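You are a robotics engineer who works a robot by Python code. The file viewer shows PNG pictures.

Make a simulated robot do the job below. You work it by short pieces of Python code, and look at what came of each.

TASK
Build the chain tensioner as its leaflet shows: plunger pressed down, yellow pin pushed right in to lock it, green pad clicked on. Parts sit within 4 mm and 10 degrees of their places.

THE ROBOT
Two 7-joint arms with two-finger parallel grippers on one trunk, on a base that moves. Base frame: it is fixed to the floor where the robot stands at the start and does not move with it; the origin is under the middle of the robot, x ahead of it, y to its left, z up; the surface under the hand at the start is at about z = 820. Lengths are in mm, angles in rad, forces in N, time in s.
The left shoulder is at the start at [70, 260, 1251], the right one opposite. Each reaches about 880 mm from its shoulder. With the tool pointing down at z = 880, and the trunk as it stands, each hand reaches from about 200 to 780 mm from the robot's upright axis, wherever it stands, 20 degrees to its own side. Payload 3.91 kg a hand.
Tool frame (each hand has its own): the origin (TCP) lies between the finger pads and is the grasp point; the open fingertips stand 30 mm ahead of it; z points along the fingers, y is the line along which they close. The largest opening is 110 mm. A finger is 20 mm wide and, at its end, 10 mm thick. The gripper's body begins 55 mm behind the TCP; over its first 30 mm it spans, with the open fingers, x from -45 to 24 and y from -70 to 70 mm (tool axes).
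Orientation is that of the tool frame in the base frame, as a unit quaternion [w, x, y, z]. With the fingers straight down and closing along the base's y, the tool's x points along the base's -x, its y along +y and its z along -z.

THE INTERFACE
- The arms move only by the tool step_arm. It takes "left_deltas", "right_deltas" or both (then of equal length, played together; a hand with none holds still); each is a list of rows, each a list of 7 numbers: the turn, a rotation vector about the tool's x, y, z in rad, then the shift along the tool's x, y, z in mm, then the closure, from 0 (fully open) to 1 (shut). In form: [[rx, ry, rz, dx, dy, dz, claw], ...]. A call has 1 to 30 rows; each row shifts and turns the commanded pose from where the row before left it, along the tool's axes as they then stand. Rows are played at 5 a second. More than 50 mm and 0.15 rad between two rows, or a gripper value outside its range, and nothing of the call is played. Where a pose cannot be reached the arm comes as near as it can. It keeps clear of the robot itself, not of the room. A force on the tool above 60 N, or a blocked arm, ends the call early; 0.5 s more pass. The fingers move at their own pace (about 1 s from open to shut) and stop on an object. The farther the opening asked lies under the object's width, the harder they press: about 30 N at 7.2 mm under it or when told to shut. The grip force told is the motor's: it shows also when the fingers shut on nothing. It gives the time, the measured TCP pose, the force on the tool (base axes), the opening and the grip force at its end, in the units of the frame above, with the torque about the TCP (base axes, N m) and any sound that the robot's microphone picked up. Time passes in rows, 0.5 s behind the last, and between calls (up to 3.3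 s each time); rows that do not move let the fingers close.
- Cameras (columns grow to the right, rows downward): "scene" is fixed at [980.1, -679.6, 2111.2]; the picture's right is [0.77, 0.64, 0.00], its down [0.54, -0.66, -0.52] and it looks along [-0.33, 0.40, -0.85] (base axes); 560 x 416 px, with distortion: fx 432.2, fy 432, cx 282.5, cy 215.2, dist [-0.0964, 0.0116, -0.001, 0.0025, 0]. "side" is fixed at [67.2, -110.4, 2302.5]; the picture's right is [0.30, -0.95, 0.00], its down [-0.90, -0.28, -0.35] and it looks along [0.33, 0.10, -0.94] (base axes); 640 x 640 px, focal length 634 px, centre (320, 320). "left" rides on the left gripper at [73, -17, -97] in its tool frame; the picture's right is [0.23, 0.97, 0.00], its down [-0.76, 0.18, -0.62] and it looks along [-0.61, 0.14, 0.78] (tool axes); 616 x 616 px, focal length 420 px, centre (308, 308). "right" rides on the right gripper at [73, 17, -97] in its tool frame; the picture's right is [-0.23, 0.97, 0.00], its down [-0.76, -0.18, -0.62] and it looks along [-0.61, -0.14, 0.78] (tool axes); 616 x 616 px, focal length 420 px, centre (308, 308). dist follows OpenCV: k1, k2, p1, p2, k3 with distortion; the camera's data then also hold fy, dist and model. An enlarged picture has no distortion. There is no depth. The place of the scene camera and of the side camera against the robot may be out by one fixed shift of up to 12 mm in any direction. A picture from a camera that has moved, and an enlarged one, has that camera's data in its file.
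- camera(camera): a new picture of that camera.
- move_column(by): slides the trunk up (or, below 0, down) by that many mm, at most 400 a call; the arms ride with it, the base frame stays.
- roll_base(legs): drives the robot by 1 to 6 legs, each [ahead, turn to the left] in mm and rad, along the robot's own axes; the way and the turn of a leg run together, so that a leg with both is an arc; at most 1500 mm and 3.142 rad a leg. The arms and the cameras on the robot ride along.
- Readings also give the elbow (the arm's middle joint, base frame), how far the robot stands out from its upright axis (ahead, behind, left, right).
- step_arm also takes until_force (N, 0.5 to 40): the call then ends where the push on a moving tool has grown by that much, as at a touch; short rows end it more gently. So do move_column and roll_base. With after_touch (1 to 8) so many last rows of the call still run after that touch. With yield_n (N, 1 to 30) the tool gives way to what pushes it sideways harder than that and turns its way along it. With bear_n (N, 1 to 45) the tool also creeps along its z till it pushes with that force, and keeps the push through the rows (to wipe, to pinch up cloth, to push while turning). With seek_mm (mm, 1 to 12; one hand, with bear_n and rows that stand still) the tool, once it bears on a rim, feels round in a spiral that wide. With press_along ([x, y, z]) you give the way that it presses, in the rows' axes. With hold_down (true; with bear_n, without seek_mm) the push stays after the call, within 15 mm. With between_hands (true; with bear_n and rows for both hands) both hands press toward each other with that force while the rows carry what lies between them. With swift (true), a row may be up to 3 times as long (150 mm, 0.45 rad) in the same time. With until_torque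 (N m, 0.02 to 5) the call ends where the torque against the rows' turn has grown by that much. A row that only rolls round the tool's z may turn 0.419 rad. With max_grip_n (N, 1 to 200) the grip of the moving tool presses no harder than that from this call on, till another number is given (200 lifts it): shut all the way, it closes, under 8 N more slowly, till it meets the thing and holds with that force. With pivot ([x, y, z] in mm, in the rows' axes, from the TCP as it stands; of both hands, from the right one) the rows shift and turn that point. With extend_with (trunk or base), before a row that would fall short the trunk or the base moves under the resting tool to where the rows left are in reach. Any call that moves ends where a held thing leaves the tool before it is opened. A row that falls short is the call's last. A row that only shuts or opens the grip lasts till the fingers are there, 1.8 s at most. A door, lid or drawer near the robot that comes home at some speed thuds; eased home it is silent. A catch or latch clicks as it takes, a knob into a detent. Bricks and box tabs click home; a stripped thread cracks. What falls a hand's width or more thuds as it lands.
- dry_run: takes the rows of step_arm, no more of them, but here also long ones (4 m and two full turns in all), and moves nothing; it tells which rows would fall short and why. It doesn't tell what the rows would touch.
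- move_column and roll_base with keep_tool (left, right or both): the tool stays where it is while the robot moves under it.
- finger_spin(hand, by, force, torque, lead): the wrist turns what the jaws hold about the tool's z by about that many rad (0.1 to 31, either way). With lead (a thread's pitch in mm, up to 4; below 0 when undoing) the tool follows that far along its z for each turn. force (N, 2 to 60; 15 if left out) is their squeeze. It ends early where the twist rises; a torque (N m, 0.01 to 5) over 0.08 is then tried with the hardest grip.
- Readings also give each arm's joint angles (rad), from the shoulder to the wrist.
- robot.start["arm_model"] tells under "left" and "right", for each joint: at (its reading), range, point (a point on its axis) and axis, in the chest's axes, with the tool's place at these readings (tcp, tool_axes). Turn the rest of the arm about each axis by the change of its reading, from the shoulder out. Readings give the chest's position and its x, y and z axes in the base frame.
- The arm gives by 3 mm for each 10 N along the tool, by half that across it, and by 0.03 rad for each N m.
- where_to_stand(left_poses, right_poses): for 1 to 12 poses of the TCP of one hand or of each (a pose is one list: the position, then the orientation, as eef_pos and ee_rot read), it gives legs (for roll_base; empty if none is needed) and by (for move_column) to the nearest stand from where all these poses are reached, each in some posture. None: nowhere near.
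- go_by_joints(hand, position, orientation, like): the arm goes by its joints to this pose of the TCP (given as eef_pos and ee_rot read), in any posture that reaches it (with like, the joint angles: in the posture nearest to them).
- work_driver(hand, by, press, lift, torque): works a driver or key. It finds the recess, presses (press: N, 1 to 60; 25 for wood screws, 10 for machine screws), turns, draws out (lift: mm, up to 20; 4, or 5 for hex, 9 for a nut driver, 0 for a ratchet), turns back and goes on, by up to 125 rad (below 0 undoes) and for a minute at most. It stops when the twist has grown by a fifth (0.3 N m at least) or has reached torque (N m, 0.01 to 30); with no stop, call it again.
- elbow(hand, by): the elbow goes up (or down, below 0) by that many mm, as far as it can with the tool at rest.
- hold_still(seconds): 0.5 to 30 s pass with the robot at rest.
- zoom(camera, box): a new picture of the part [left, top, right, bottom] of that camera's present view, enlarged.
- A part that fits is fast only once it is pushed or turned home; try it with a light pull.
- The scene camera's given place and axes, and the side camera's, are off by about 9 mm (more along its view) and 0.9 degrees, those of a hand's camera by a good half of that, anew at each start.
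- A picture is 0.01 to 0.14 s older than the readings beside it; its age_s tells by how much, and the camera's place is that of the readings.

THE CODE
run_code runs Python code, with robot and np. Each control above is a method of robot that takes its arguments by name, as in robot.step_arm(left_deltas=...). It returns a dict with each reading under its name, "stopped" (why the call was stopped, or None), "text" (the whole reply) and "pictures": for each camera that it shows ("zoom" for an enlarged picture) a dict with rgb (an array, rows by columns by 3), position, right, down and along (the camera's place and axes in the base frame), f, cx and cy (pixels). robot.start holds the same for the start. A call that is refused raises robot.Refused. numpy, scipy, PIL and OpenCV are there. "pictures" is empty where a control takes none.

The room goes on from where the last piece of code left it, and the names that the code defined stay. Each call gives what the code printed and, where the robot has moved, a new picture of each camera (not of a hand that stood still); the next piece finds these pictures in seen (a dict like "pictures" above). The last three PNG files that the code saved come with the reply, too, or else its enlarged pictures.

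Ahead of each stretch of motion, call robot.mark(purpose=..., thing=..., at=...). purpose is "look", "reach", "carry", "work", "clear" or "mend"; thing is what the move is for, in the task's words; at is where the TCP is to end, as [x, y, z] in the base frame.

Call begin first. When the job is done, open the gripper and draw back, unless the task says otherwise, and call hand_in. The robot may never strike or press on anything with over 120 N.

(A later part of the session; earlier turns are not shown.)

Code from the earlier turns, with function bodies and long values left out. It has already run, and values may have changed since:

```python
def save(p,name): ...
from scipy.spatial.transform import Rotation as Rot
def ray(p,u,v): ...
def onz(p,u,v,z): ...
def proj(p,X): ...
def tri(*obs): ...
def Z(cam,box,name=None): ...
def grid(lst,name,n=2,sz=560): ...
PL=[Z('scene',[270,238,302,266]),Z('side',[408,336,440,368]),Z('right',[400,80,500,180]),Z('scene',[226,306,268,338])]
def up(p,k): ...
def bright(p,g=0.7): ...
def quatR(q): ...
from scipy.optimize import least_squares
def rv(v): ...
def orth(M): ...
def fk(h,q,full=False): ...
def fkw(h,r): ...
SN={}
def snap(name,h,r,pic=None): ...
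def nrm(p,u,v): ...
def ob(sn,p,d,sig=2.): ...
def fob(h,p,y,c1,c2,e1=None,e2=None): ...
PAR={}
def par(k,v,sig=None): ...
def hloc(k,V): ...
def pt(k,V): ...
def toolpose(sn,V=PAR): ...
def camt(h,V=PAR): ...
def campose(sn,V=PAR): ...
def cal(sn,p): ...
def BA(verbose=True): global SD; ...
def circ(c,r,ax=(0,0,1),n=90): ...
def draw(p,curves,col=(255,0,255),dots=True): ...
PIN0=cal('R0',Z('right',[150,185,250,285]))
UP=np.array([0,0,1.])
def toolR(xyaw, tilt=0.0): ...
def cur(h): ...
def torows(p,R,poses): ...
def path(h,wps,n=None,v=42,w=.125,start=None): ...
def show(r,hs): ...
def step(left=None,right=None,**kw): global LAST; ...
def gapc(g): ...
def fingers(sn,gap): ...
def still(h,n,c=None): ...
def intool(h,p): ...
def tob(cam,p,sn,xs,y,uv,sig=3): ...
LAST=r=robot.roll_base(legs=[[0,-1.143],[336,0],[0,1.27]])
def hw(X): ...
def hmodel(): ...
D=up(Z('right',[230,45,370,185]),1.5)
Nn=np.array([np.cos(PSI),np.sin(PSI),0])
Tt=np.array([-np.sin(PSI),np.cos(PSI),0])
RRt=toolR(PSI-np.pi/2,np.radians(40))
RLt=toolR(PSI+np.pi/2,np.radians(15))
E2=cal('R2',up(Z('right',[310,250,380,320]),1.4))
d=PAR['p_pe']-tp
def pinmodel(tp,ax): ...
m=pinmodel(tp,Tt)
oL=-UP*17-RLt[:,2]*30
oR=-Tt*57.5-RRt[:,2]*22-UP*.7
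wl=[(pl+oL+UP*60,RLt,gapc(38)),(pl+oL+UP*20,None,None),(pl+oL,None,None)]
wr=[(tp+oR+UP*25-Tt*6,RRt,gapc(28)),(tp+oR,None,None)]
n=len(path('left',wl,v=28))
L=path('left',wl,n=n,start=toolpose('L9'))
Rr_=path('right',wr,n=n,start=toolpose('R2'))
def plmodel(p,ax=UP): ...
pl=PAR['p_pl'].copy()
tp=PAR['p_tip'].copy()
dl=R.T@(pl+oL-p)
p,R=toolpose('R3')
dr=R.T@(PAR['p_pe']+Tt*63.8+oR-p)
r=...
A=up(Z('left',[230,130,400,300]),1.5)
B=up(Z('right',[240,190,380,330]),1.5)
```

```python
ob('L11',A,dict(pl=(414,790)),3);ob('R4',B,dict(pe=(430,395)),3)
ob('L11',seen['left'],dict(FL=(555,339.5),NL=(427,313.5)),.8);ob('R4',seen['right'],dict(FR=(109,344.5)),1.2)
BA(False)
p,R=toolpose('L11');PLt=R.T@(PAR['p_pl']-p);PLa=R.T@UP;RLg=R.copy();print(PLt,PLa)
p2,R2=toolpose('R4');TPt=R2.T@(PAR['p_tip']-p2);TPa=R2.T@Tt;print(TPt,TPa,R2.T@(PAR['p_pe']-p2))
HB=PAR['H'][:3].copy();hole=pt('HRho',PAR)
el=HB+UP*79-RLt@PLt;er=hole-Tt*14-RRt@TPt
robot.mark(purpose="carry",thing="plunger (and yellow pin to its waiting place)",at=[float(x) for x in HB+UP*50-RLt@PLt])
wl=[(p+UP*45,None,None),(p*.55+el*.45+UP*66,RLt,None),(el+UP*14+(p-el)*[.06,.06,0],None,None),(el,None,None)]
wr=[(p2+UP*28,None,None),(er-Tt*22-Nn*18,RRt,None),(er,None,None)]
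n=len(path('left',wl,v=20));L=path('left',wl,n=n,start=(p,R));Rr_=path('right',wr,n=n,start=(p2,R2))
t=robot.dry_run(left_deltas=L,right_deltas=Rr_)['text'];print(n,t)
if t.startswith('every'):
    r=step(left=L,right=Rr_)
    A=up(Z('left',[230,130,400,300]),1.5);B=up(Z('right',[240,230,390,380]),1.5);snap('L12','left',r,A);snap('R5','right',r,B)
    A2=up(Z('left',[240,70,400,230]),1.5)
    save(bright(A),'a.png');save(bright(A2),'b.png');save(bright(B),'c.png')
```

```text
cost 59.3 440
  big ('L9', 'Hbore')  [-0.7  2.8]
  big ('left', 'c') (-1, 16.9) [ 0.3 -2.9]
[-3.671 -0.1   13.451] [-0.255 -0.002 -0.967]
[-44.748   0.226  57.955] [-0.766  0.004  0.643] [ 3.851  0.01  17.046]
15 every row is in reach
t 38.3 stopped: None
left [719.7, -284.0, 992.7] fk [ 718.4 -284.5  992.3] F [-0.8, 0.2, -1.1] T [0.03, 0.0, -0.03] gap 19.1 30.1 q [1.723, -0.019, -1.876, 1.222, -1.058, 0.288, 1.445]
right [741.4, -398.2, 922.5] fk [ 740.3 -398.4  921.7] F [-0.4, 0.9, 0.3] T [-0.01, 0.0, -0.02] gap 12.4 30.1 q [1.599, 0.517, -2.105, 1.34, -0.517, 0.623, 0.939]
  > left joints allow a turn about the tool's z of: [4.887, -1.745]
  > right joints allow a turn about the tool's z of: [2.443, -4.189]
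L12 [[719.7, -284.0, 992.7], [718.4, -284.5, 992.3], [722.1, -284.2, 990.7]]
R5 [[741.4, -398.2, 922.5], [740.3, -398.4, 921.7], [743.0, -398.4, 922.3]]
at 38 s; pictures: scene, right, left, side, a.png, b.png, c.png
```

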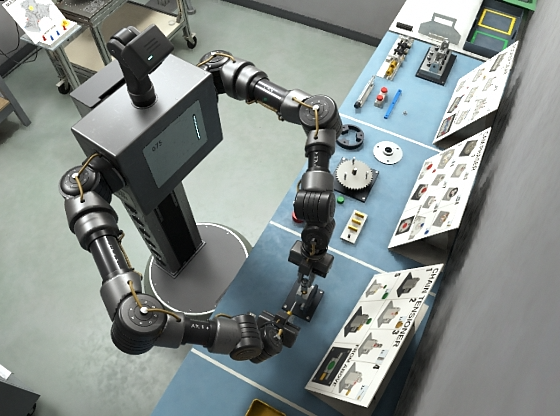

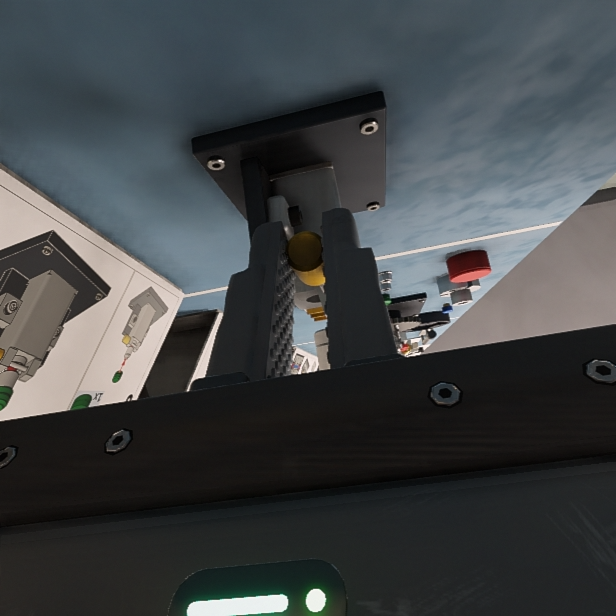

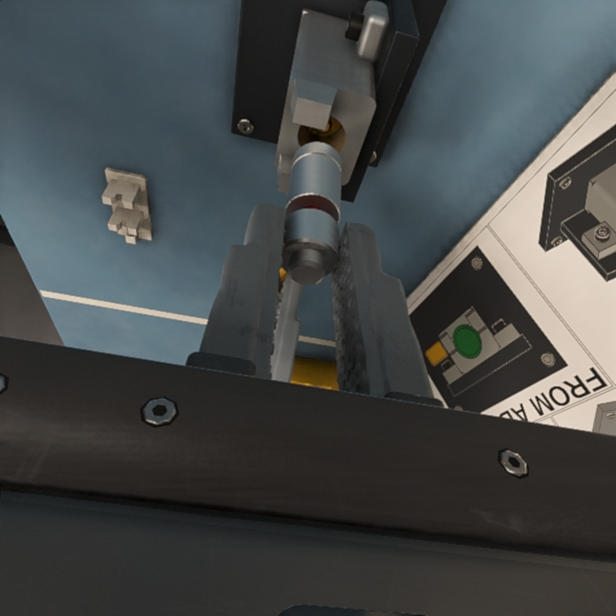

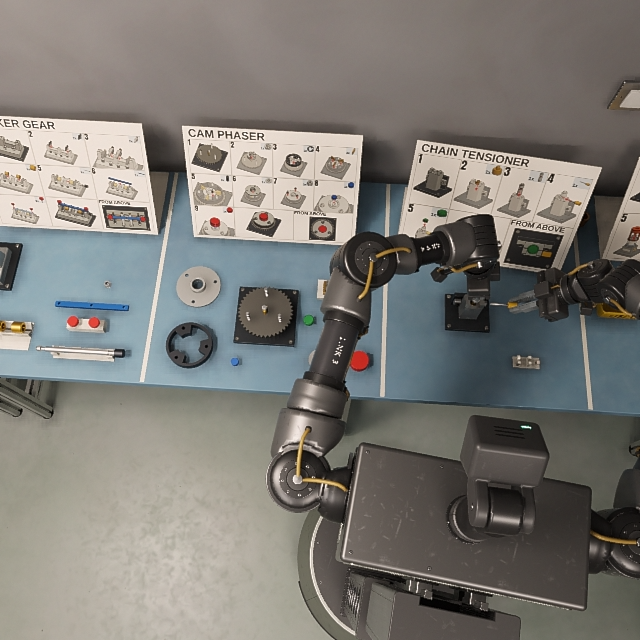

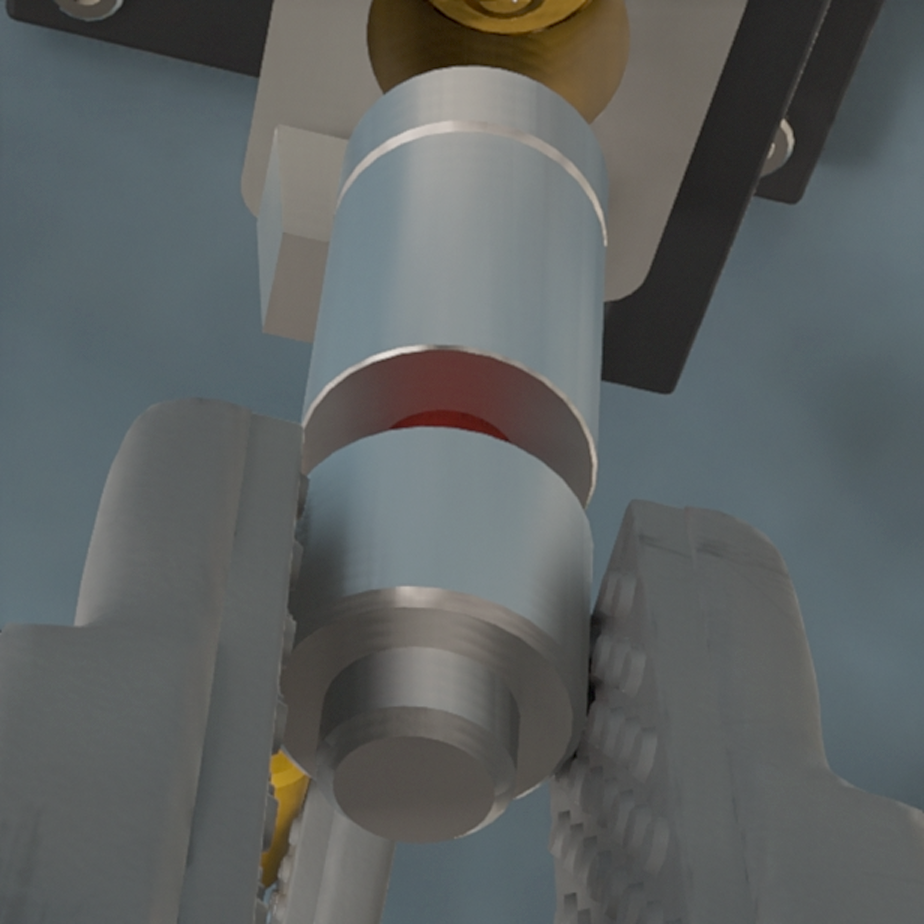

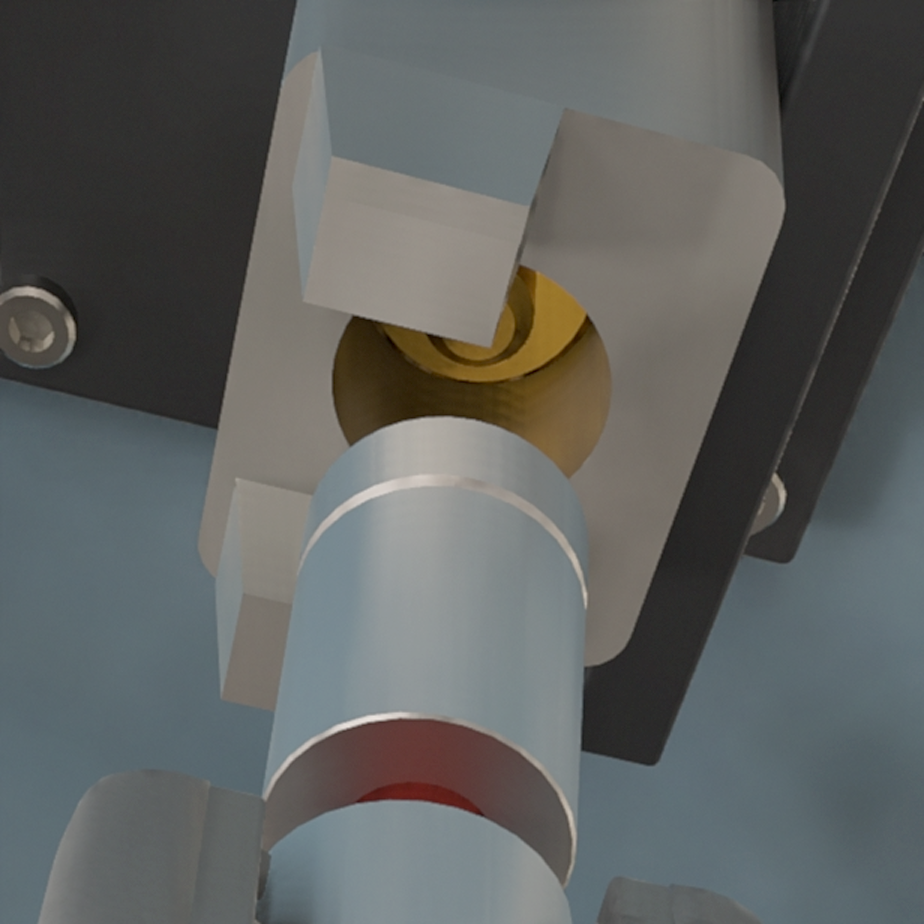

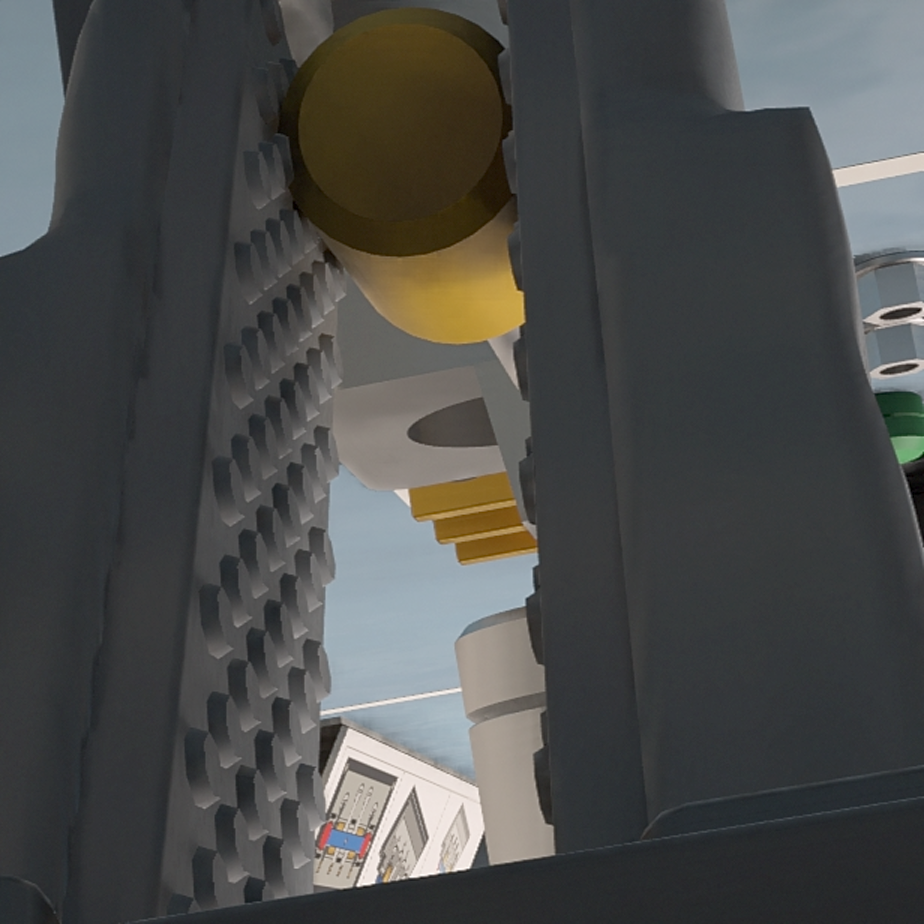

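```python
ob('L12',A2,dict(HLnot=(332,155),HLfot=(530,207),HLfit=(490,347),HLnit=(303,300),HLnob=(320,47),HLfob=(566,109),HRnit=(243,593),HRnot=(222,699),HRnib=(236,478),NR=(31,328)),2)
ob('R5',B,dict(HRfob=(473,365)),3)
B2=up(Z('right',[190,60,400,270]),1.6);save(bright(B2),'a.png')
S=up(Z('side',[462,275,522,335]),1.6);save(bright(S),'b.png')
C=up(Z('scene',[278,268,346,318]),2);save(bright(C),'c.png')
```

```text
at 38 s; pictures: a.png, b.png, c.png
```

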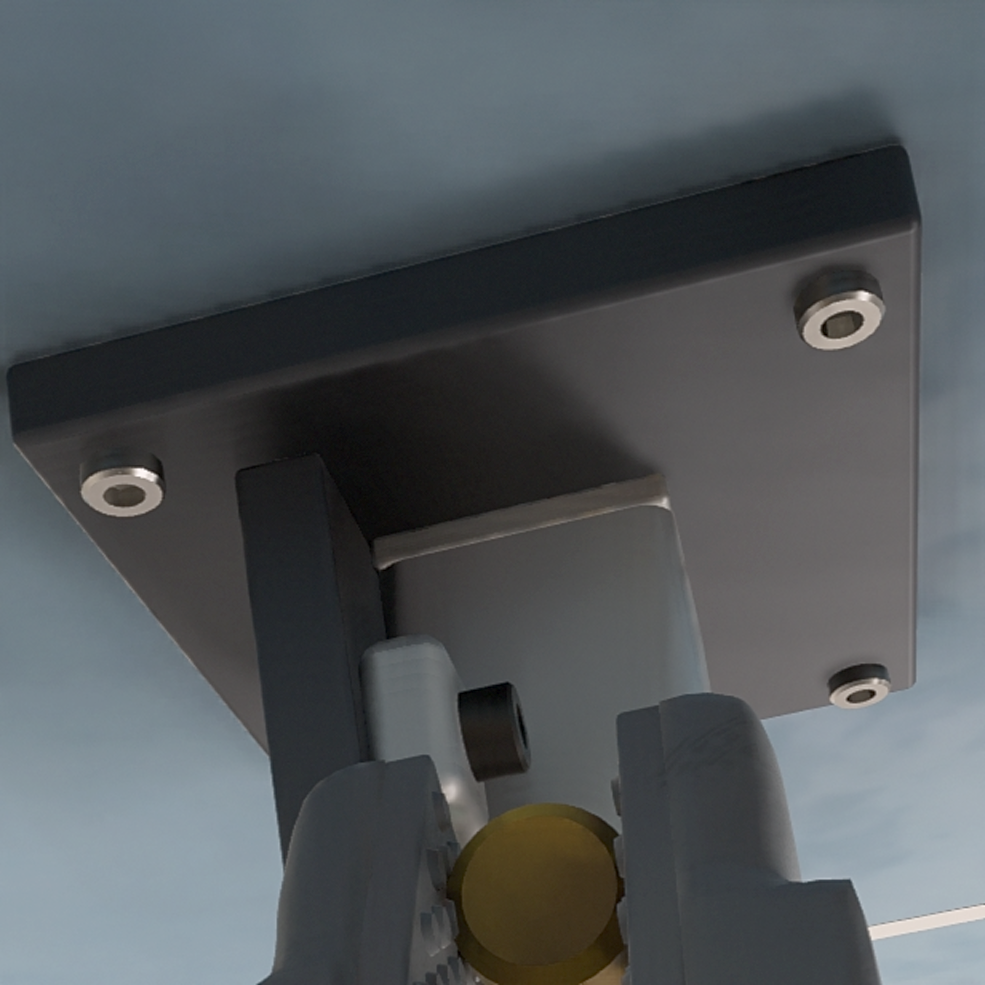

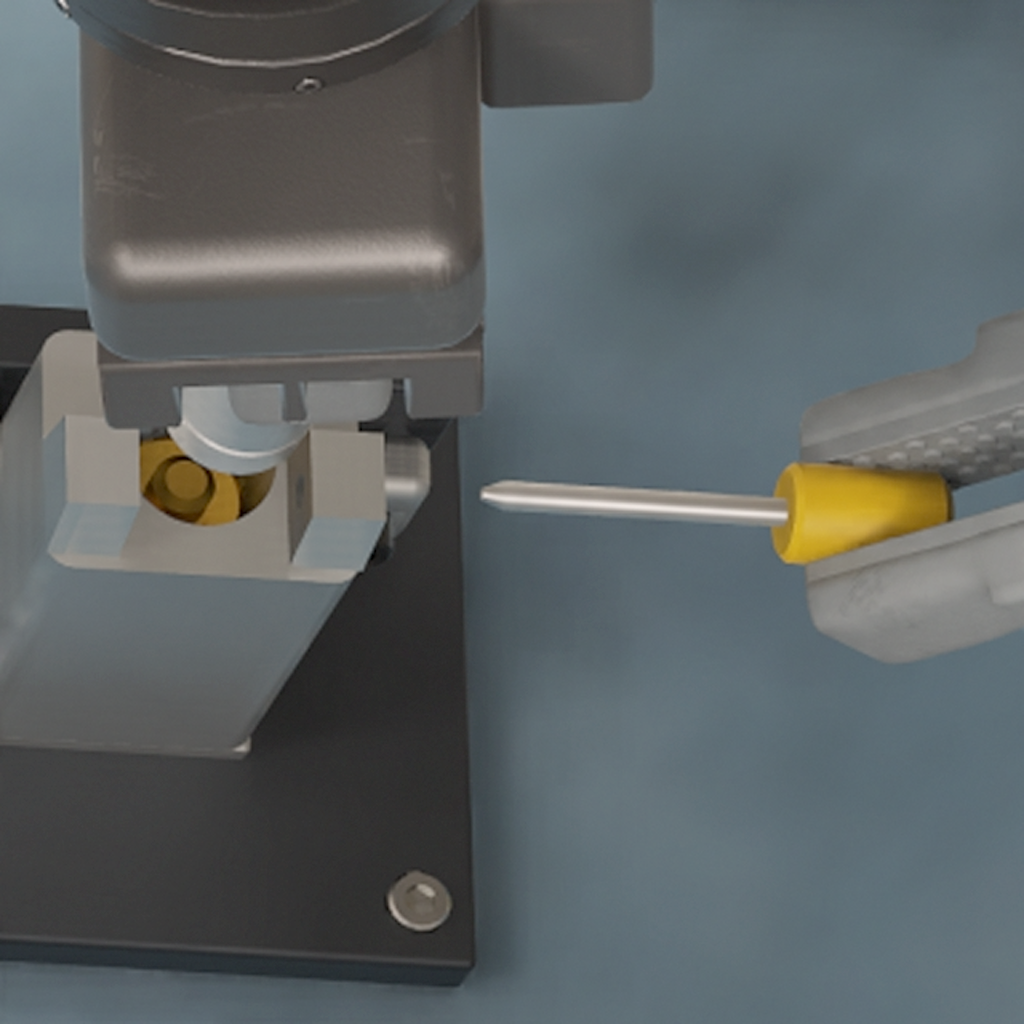

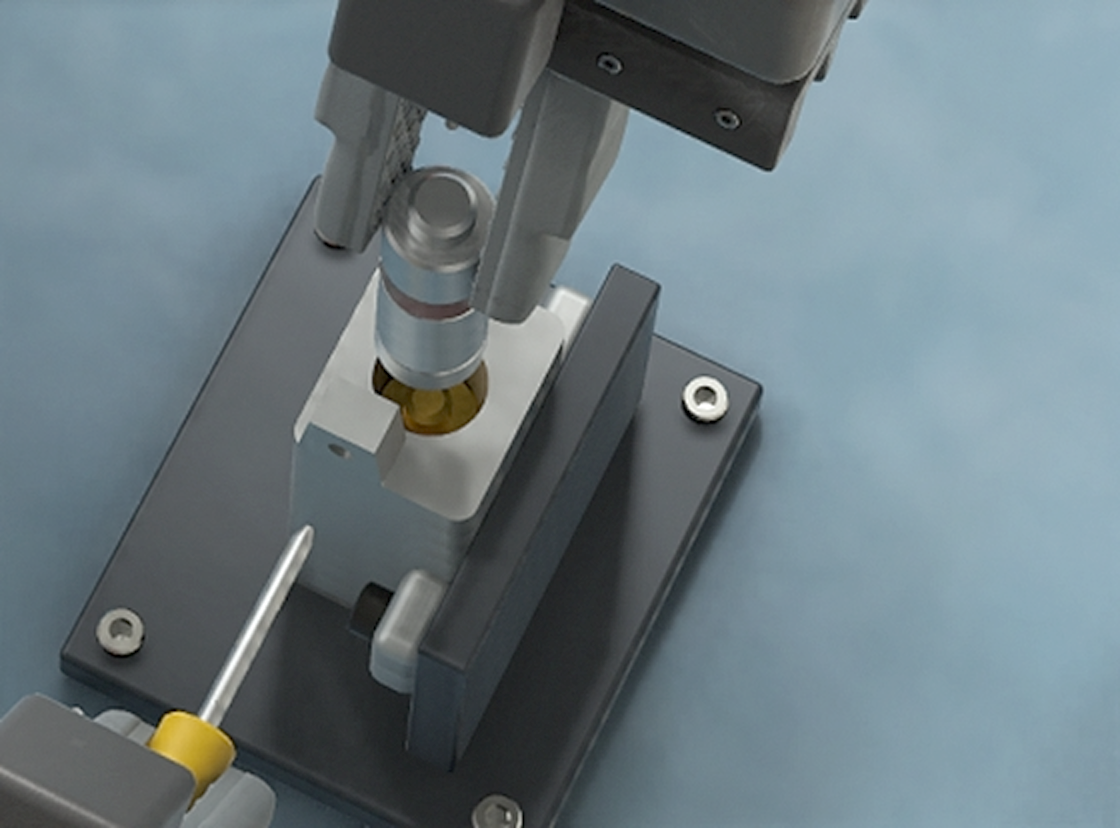

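```python
ob('R5',B2,dict(FR=(123,494),NR=(842,324),NL=(861,695)),2)
BA(False)
def hl(X): return (np.array(X)-PAR['H'][:3])@rv([0,0,PAR['H'][3]])
def hd(v): return np.array(v)@rv([0,0,PAR['H'][3]])
p,R=toolpose('L11');PLt=R.T@(PAR['p_pl']-p);PLa=R.T@UP
p2,R2=toolpose('R4');TPt=R2.T@(PAR['p_tip']-p2);TPa=R2.T@Tt
p,R=toolpose('L12');top=p+R@PLt;print('plunger top',hl(top),'foot',hl(top-R@PLa*61))
p2,R2=toolpose('R5');tip=p2+R2@TPt;print('tip',hl(tip),'axis',hd(R2@TPa),'hole',hl(pt('HRho',PAR)))
X=tri((cal('side',S),481,494),(cal('scene',C),309,526));print('tip by fixed',hl(X[0]),X[1])
X=tri((cal('side',S),783,512),(cal('scene',C),205,727));print('root by fixed',hl(X[0]),X[1])
mm=hmodel()+pinmodel(tip,R2@TPa)+plmodel(top,R@PLa)
save(draw(bright(cal('scene',C)),mm),'a.png');save(draw(bright(cal('side',S)),mm),'b.png');save(draw(bright(cal('R5',B)),mm),'c.png')
```

```text
cost 66.4 468
  big ('L9', 'Hbore')  [-0.7  2.8]
  big ('left', 'c') (-1, 16.9) [ 0.3 -2.9]
plunger top [-1.472  0.982 79.968] foot [-1.222  0.466 18.971]
tip [ -6.607 -37.129   6.584] axis [-0.002  1.     0.   ] hole [ -7.411 -22.014   6.698]
tip by fixed [ -6.269 -37.08    6.978] [0.1, 0.1]
root by fixed [ -6.277 -78.703   7.378] [0.2, 0.2]
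at 38 s; pictures: a.png, b.png, c.png
```

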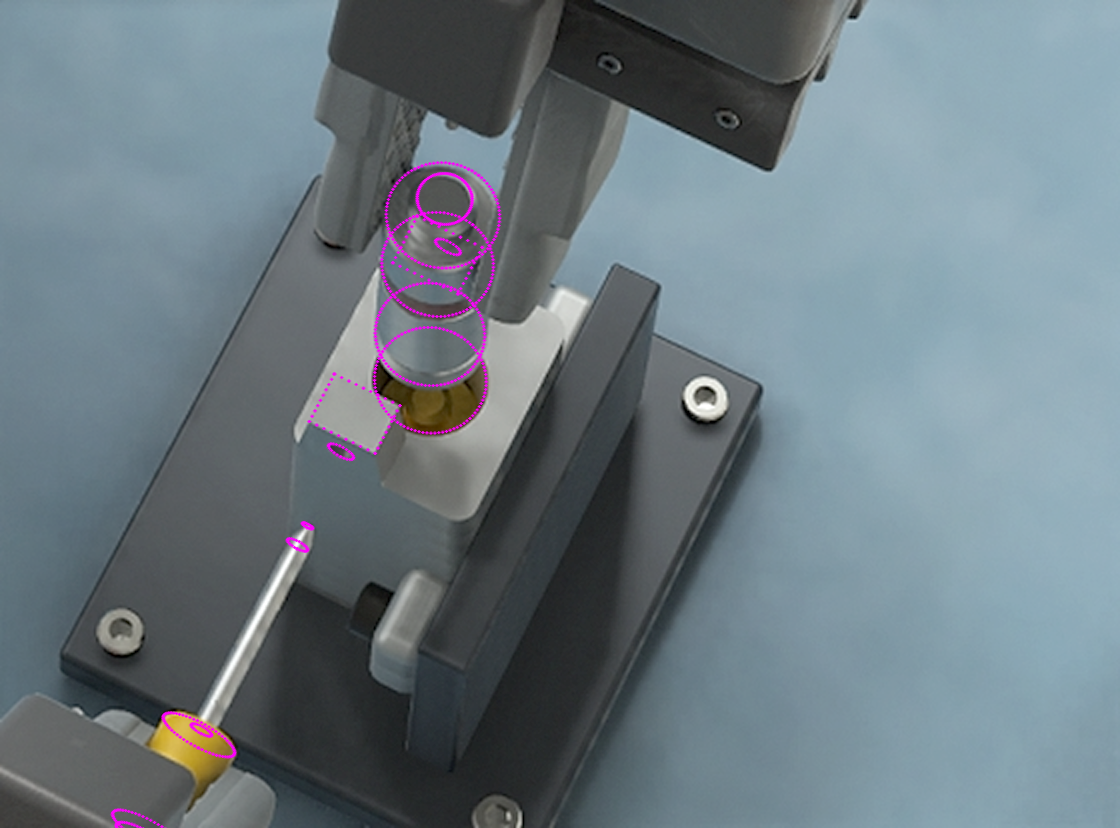

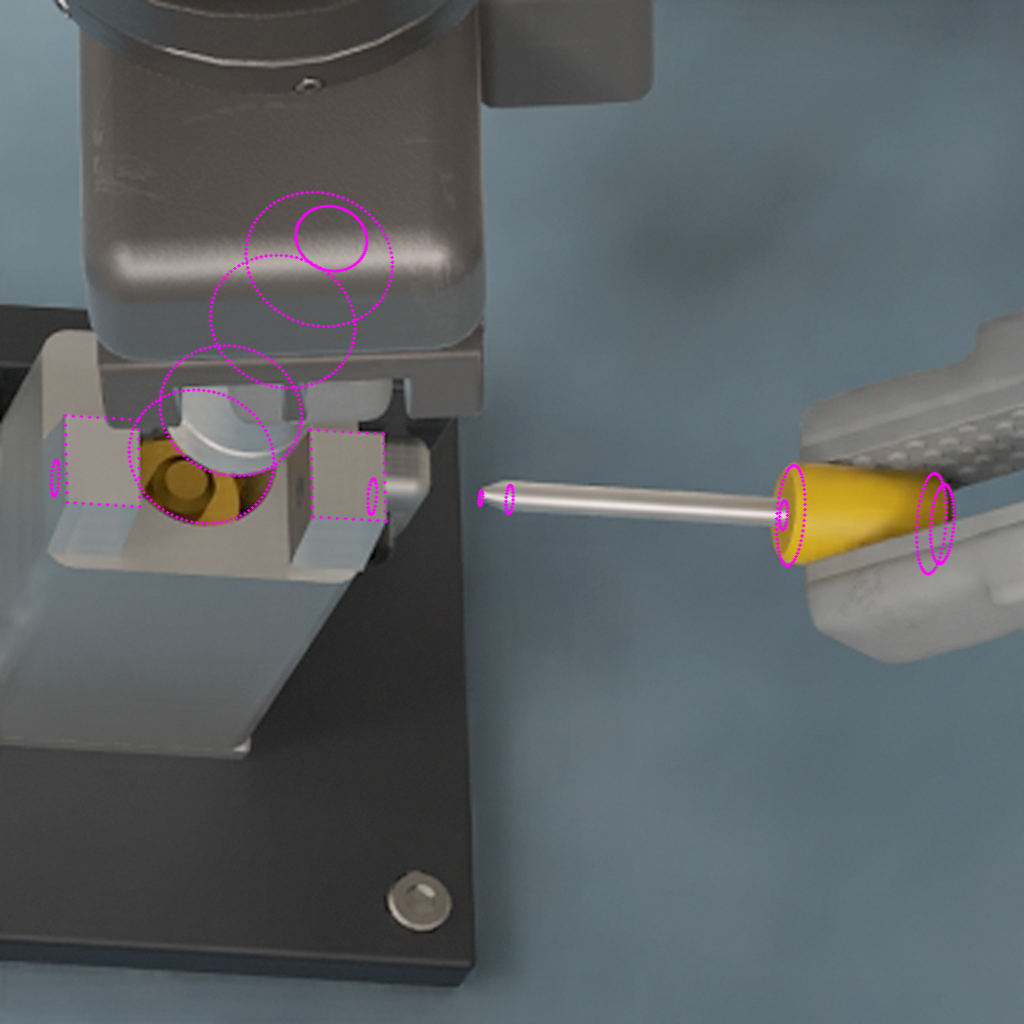

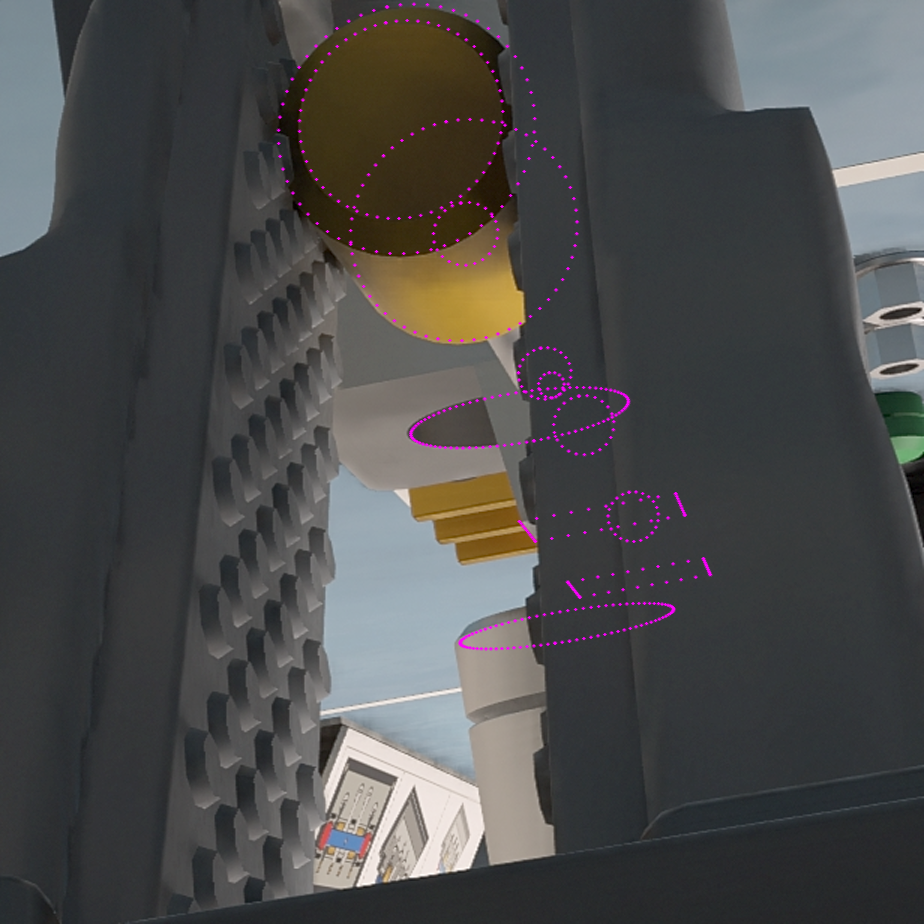

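```python
def hrows(R,ds,c=1.): return [[0,0,0,*map(float,R.T@(rv([0,0,PAR['H'][3]])@np.array(d,float))),c] for d in ds]
RLn=toolpose('L12')[1];RRn=toolpose('R5')[1]
r=step(left=hrows(RLn,[(1.0,-.3,-3),(.4,-.15,-5),(0,0,-5),(0,0,-4),(0,0,-3),(0,0,-3),(0,0,-3),(0,0,-3),(0,0,-3)]),until_force=5)
def views(tag):
    global A,B,C
    A=up(Z('left',[230,100,410,280]),1.5);B=up(Z('right',[240,230,390,380]),1.5);C=up(Z('scene',[278,268,346,318]),2)
    save(bright(A),'a.png');save(bright(B),'b.png');save(bright(C),'c.png')
views('')
```

```text
t 40.5 stopped: None
left [722.6, -283.8, 960.0] fk [ 720.7 -282.8  959.8] F [-1.9, -1.8, -0.8] T [-0.09, 0.16, -0.03] gap 19.1 30.1 q [1.677, -0.03, -1.927, 1.19, -1.002, 0.281, 1.431]
  > left joints allow a turn about the tool's z of: [4.887, -1.745]
at 40 s; pictures: scene, left, side, a.png, b.png, c.png
```

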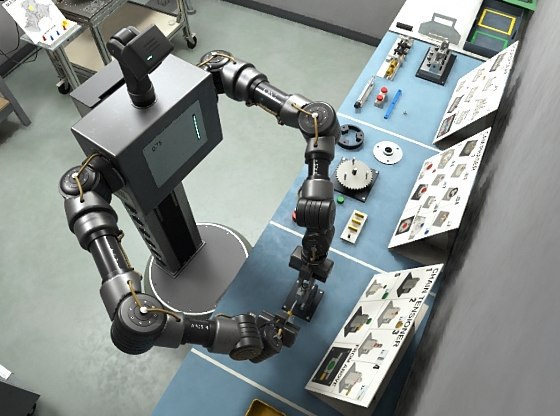

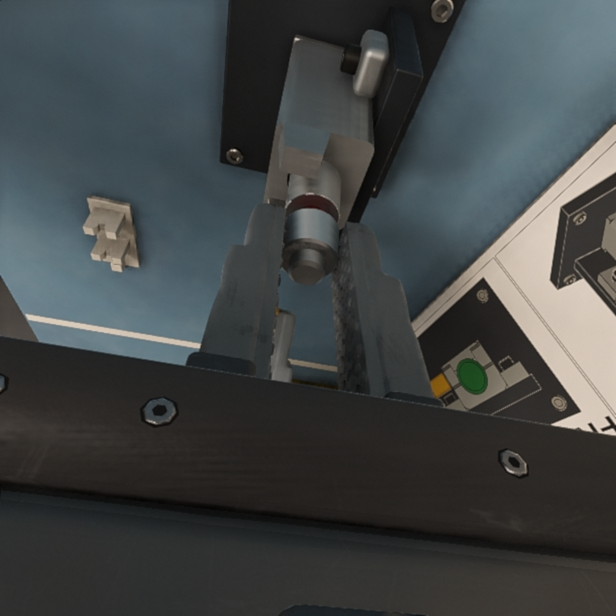

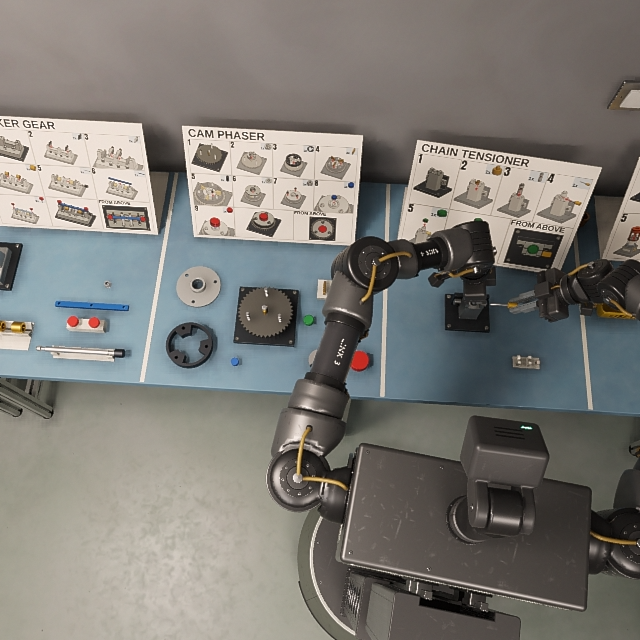

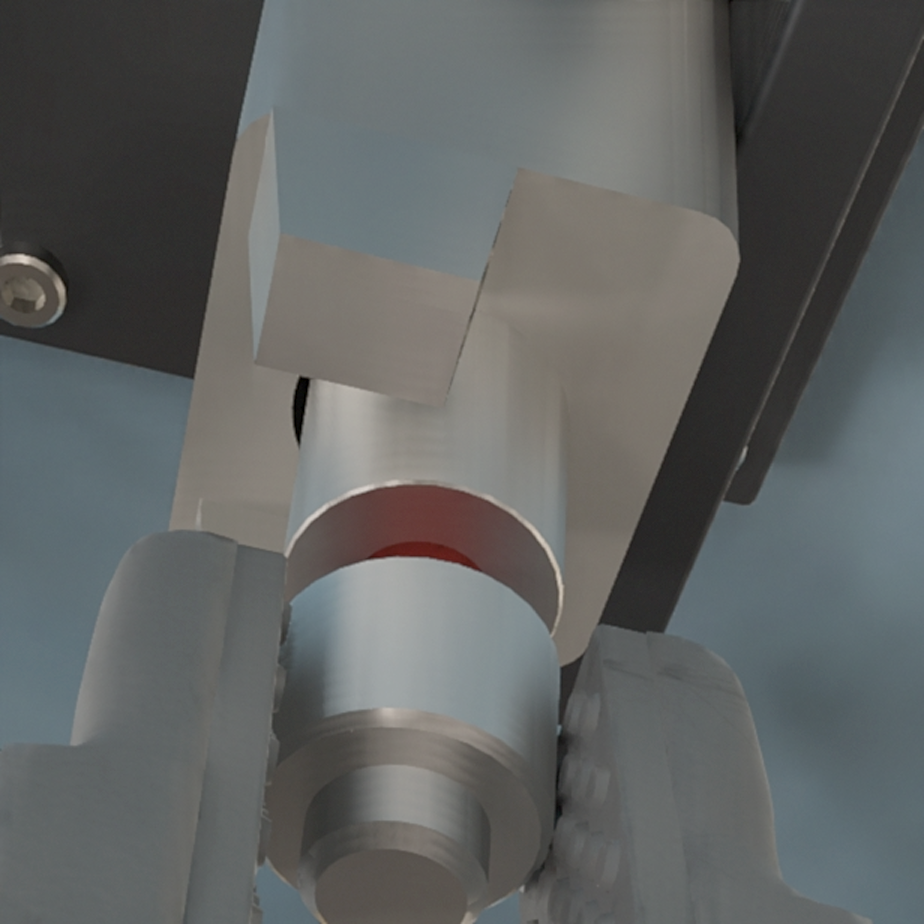

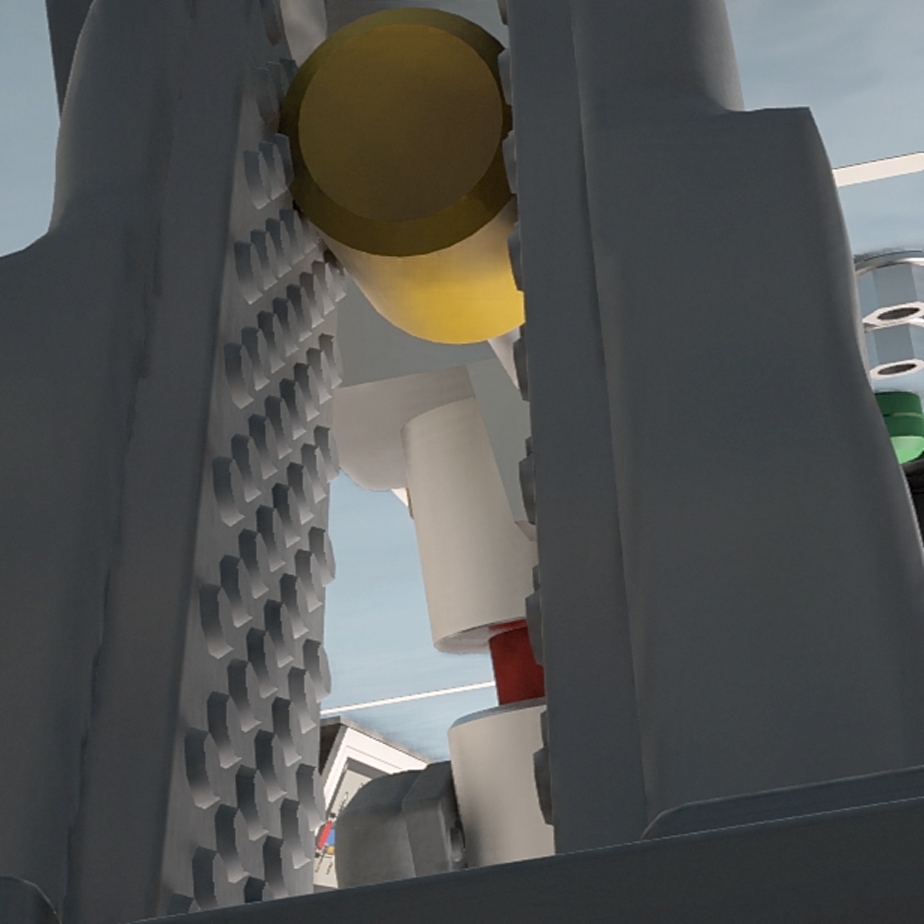

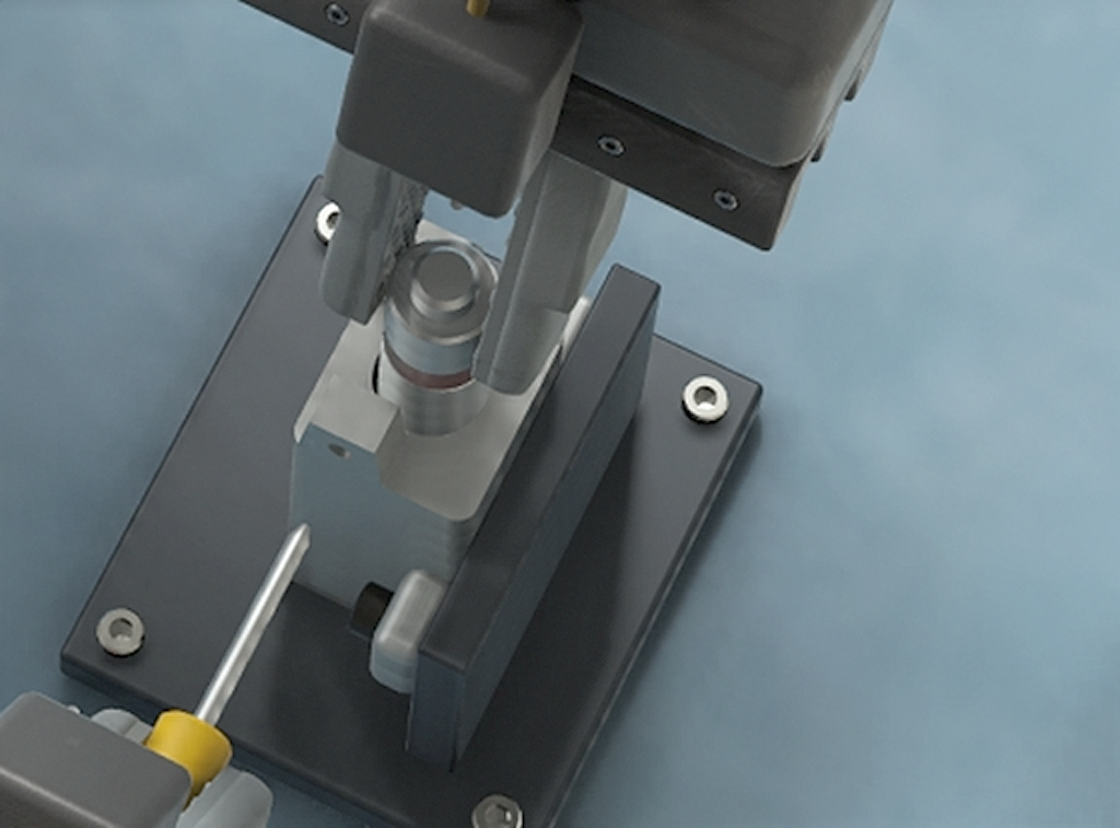

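```python
def loc(h,obs,r=None):
    r=r or LAST;snap('tmp',h,r,obs[0][0]);_,p0,R0=SN.pop('tmp');Rc,tc=camt(h)
    def res(x):
        R=rv(x[:3])@R0;p=p0+x[3:];o=[x[:3]/.001,x[3:]/.7]
        for pic,d in obs:
            for k,uv in d.items():
                q=(pt(k,PAR)-(p+R@tc))@(R@Rc);o.append((q[:2]/q[2]-nrm(pic,*uv))*pic['f']/(2 if pic['f']>600 else .8))
        return np.concatenate(o)
    s=least_squares(res,np.zeros(6),x_scale='jac');print('loc res',np.abs(s.fun).max().round(1));return p0+s.x[3:],rv(s.x[:3])@R0
p,R=loc('left',[(A,dict(HLnot=(281,233),HLfot=(481,282),HLfit=(445,406),HLnit=(255,362),HLnob=(273,108),HLfob=(520,168),NR=(24,294))),(seen['left'],dict(FL=(442,10.5)))])
top=p+R@PLt;print(hl(top),hd(R@PLa),hl(top-R@PLa*61))
robot.mark(purpose="work",thing="plunger",at=[float(x) for x in p-UP*16.5])
dz=hl(top)[2]-31.2
r=step(left=hrows(R,[(-.5,-.6,-dz/6)]+[(0,0,-dz/6)]*5)+still('left',2),until_force=30)
views('')
```

```text
tmp [[722.6, -283.8, 960.0], [720.7, -282.8, 959.8], [722.8, -282.9, 959.7]]
loc res 1.0
[ 0.476  1.109 48.523] [0.002 0.009 1.   ] [  0.334   0.534 -12.474]
t 42.2 stopped: None
left [721.8, -283.9, 945.1] fk [ 721.4 -285.9  944.5] F [-1.6, -0.2, 5.4] T [0.04, 0.08, 0.0] gap 19.1 29.7 q [1.648, -0.037, -1.936, 1.178, -0.986, 0.257, 1.422]
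  > left_mean force: [-1.16, 0.5, 5.04]
  > right_mean force: [-0.18, 0.11, 0.11]
  > left joints allow a turn about the tool's z of: [4.887, -1.92]
at 42 s; pictures: scene, left, side, a.png, b.png, c.png
```

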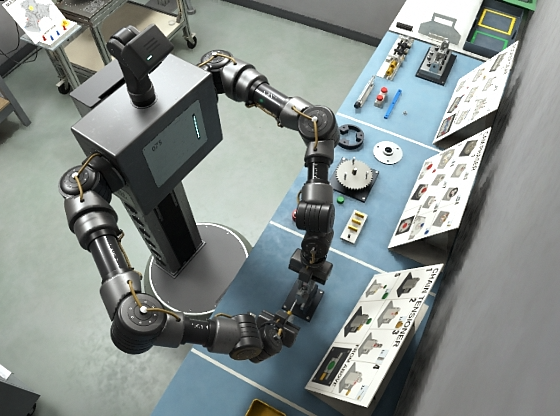

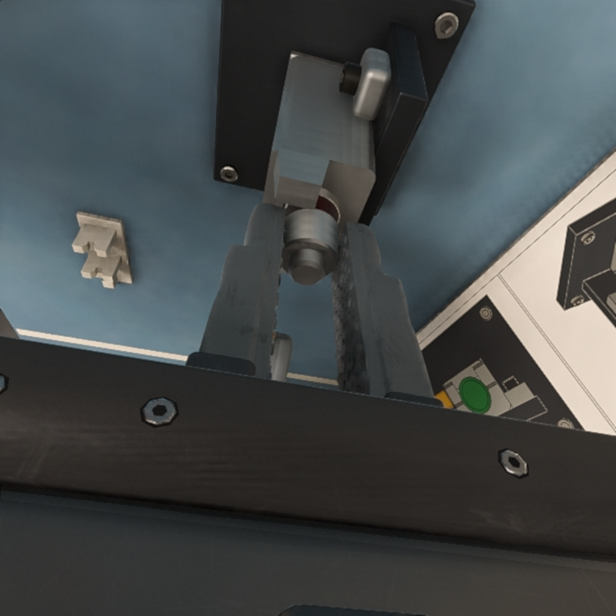

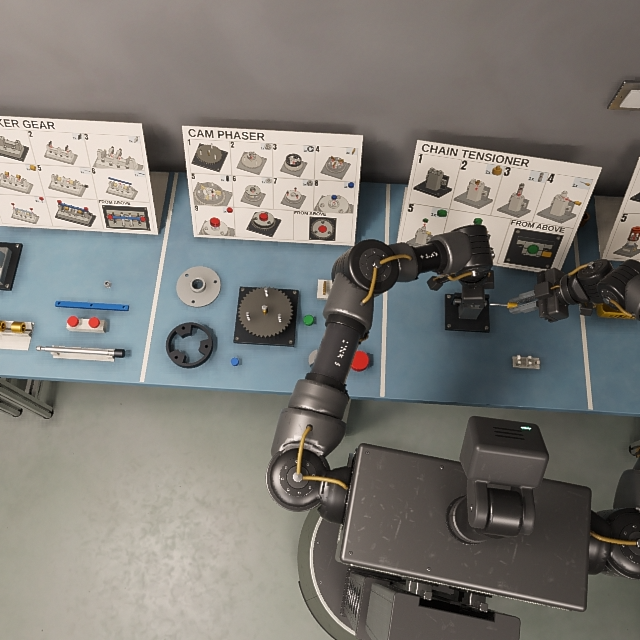

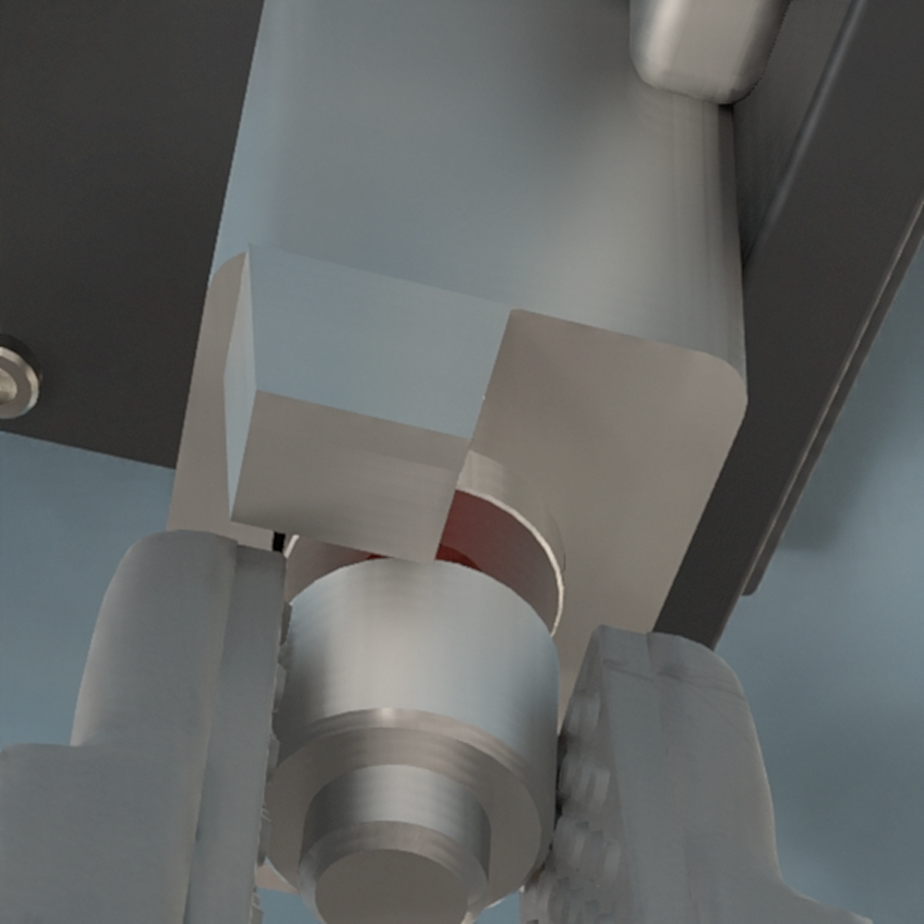

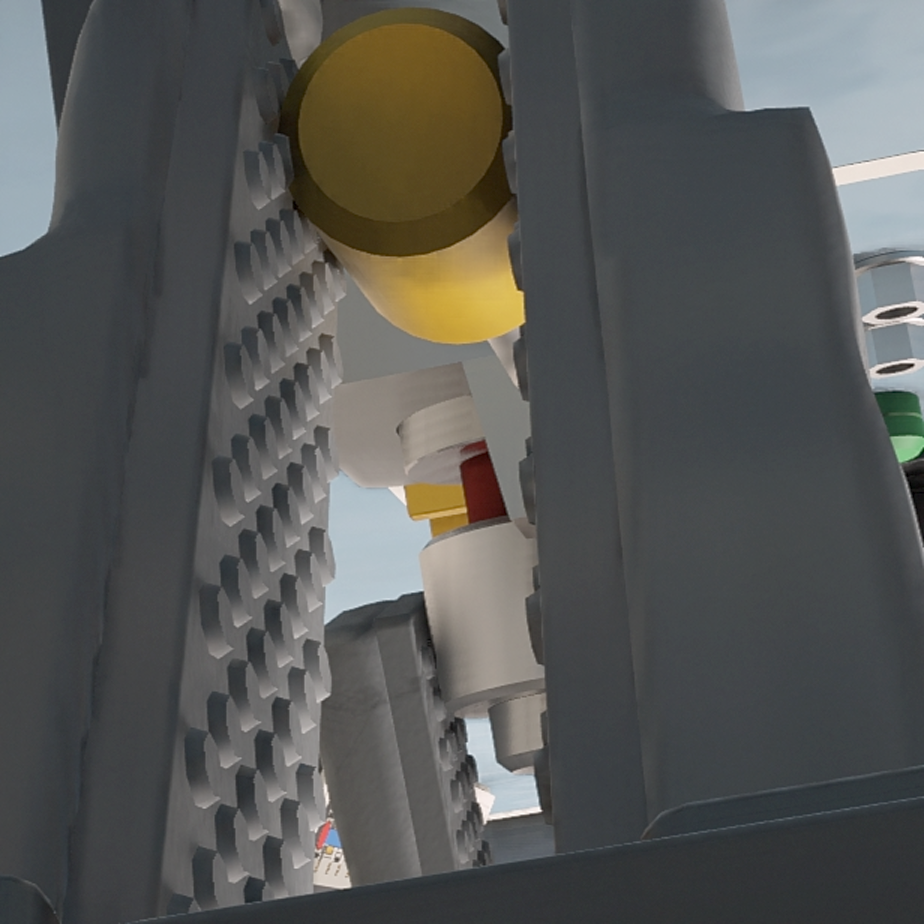

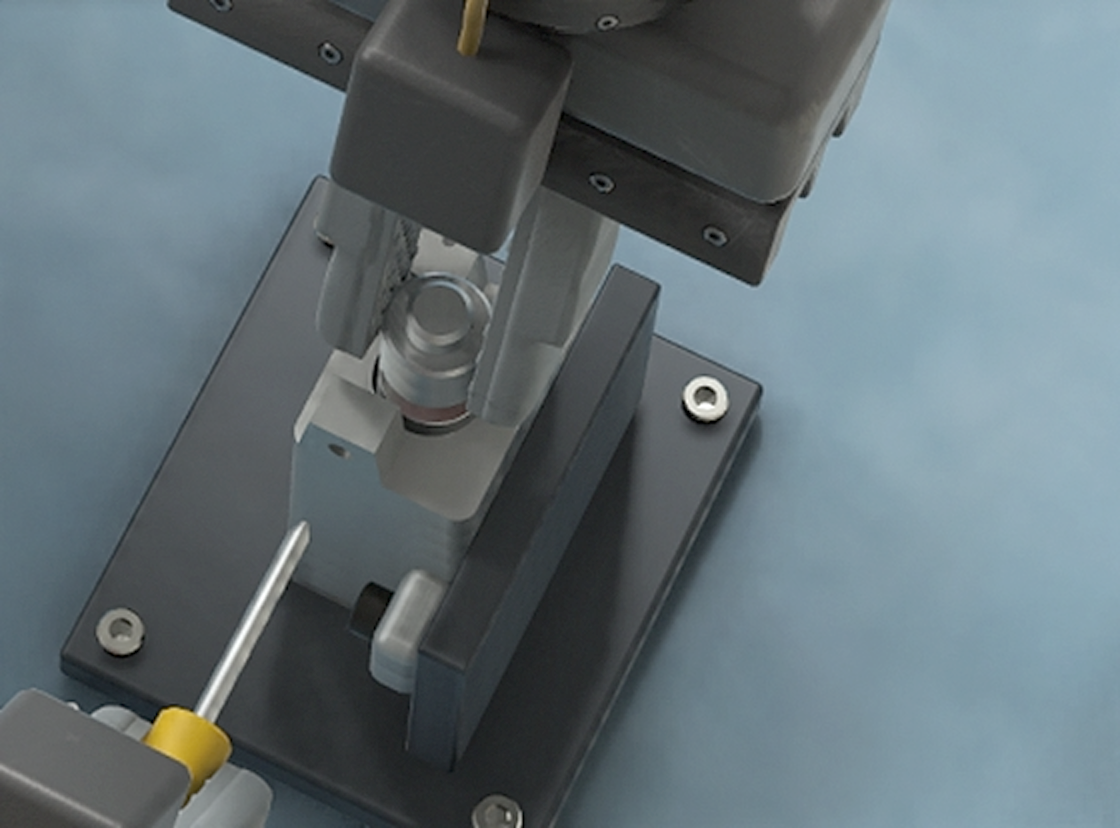

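```python
p,R=loc('left',[(A,dict(HLnot=(257,389),HLfot=(473,439),HLfit=(435,563),HLnit=(230,518),HLnob=(248,243),HLfob=(511,307))),(seen['left'],dict(FL=(446,26),NR=(228.5,174.5)))])
top=p+R@PLt;print('top',hl(top),hd(R@PLa));RLn=R
B2=up(Z('right',[190,60,400,270]),1.6);save(bright(B2),'a.png')
S=up(Z('side',[462,275,522,335]),1.6);save(bright(S),'b.png')
C2=up(Z('scene',[284,287,311,307]),2);save(bright(C2),'c.png')
```

```text
tmp [[721.8, -283.9, 945.1], [721.4, -285.9, 944.5], [722.8, -284.6, 944.6]]
loc res 1.9
top [ 0.199  0.926 32.516] [-0.004  0.01   1.   ]
at 42 s; pictures: a.png, b.png, c.png
```

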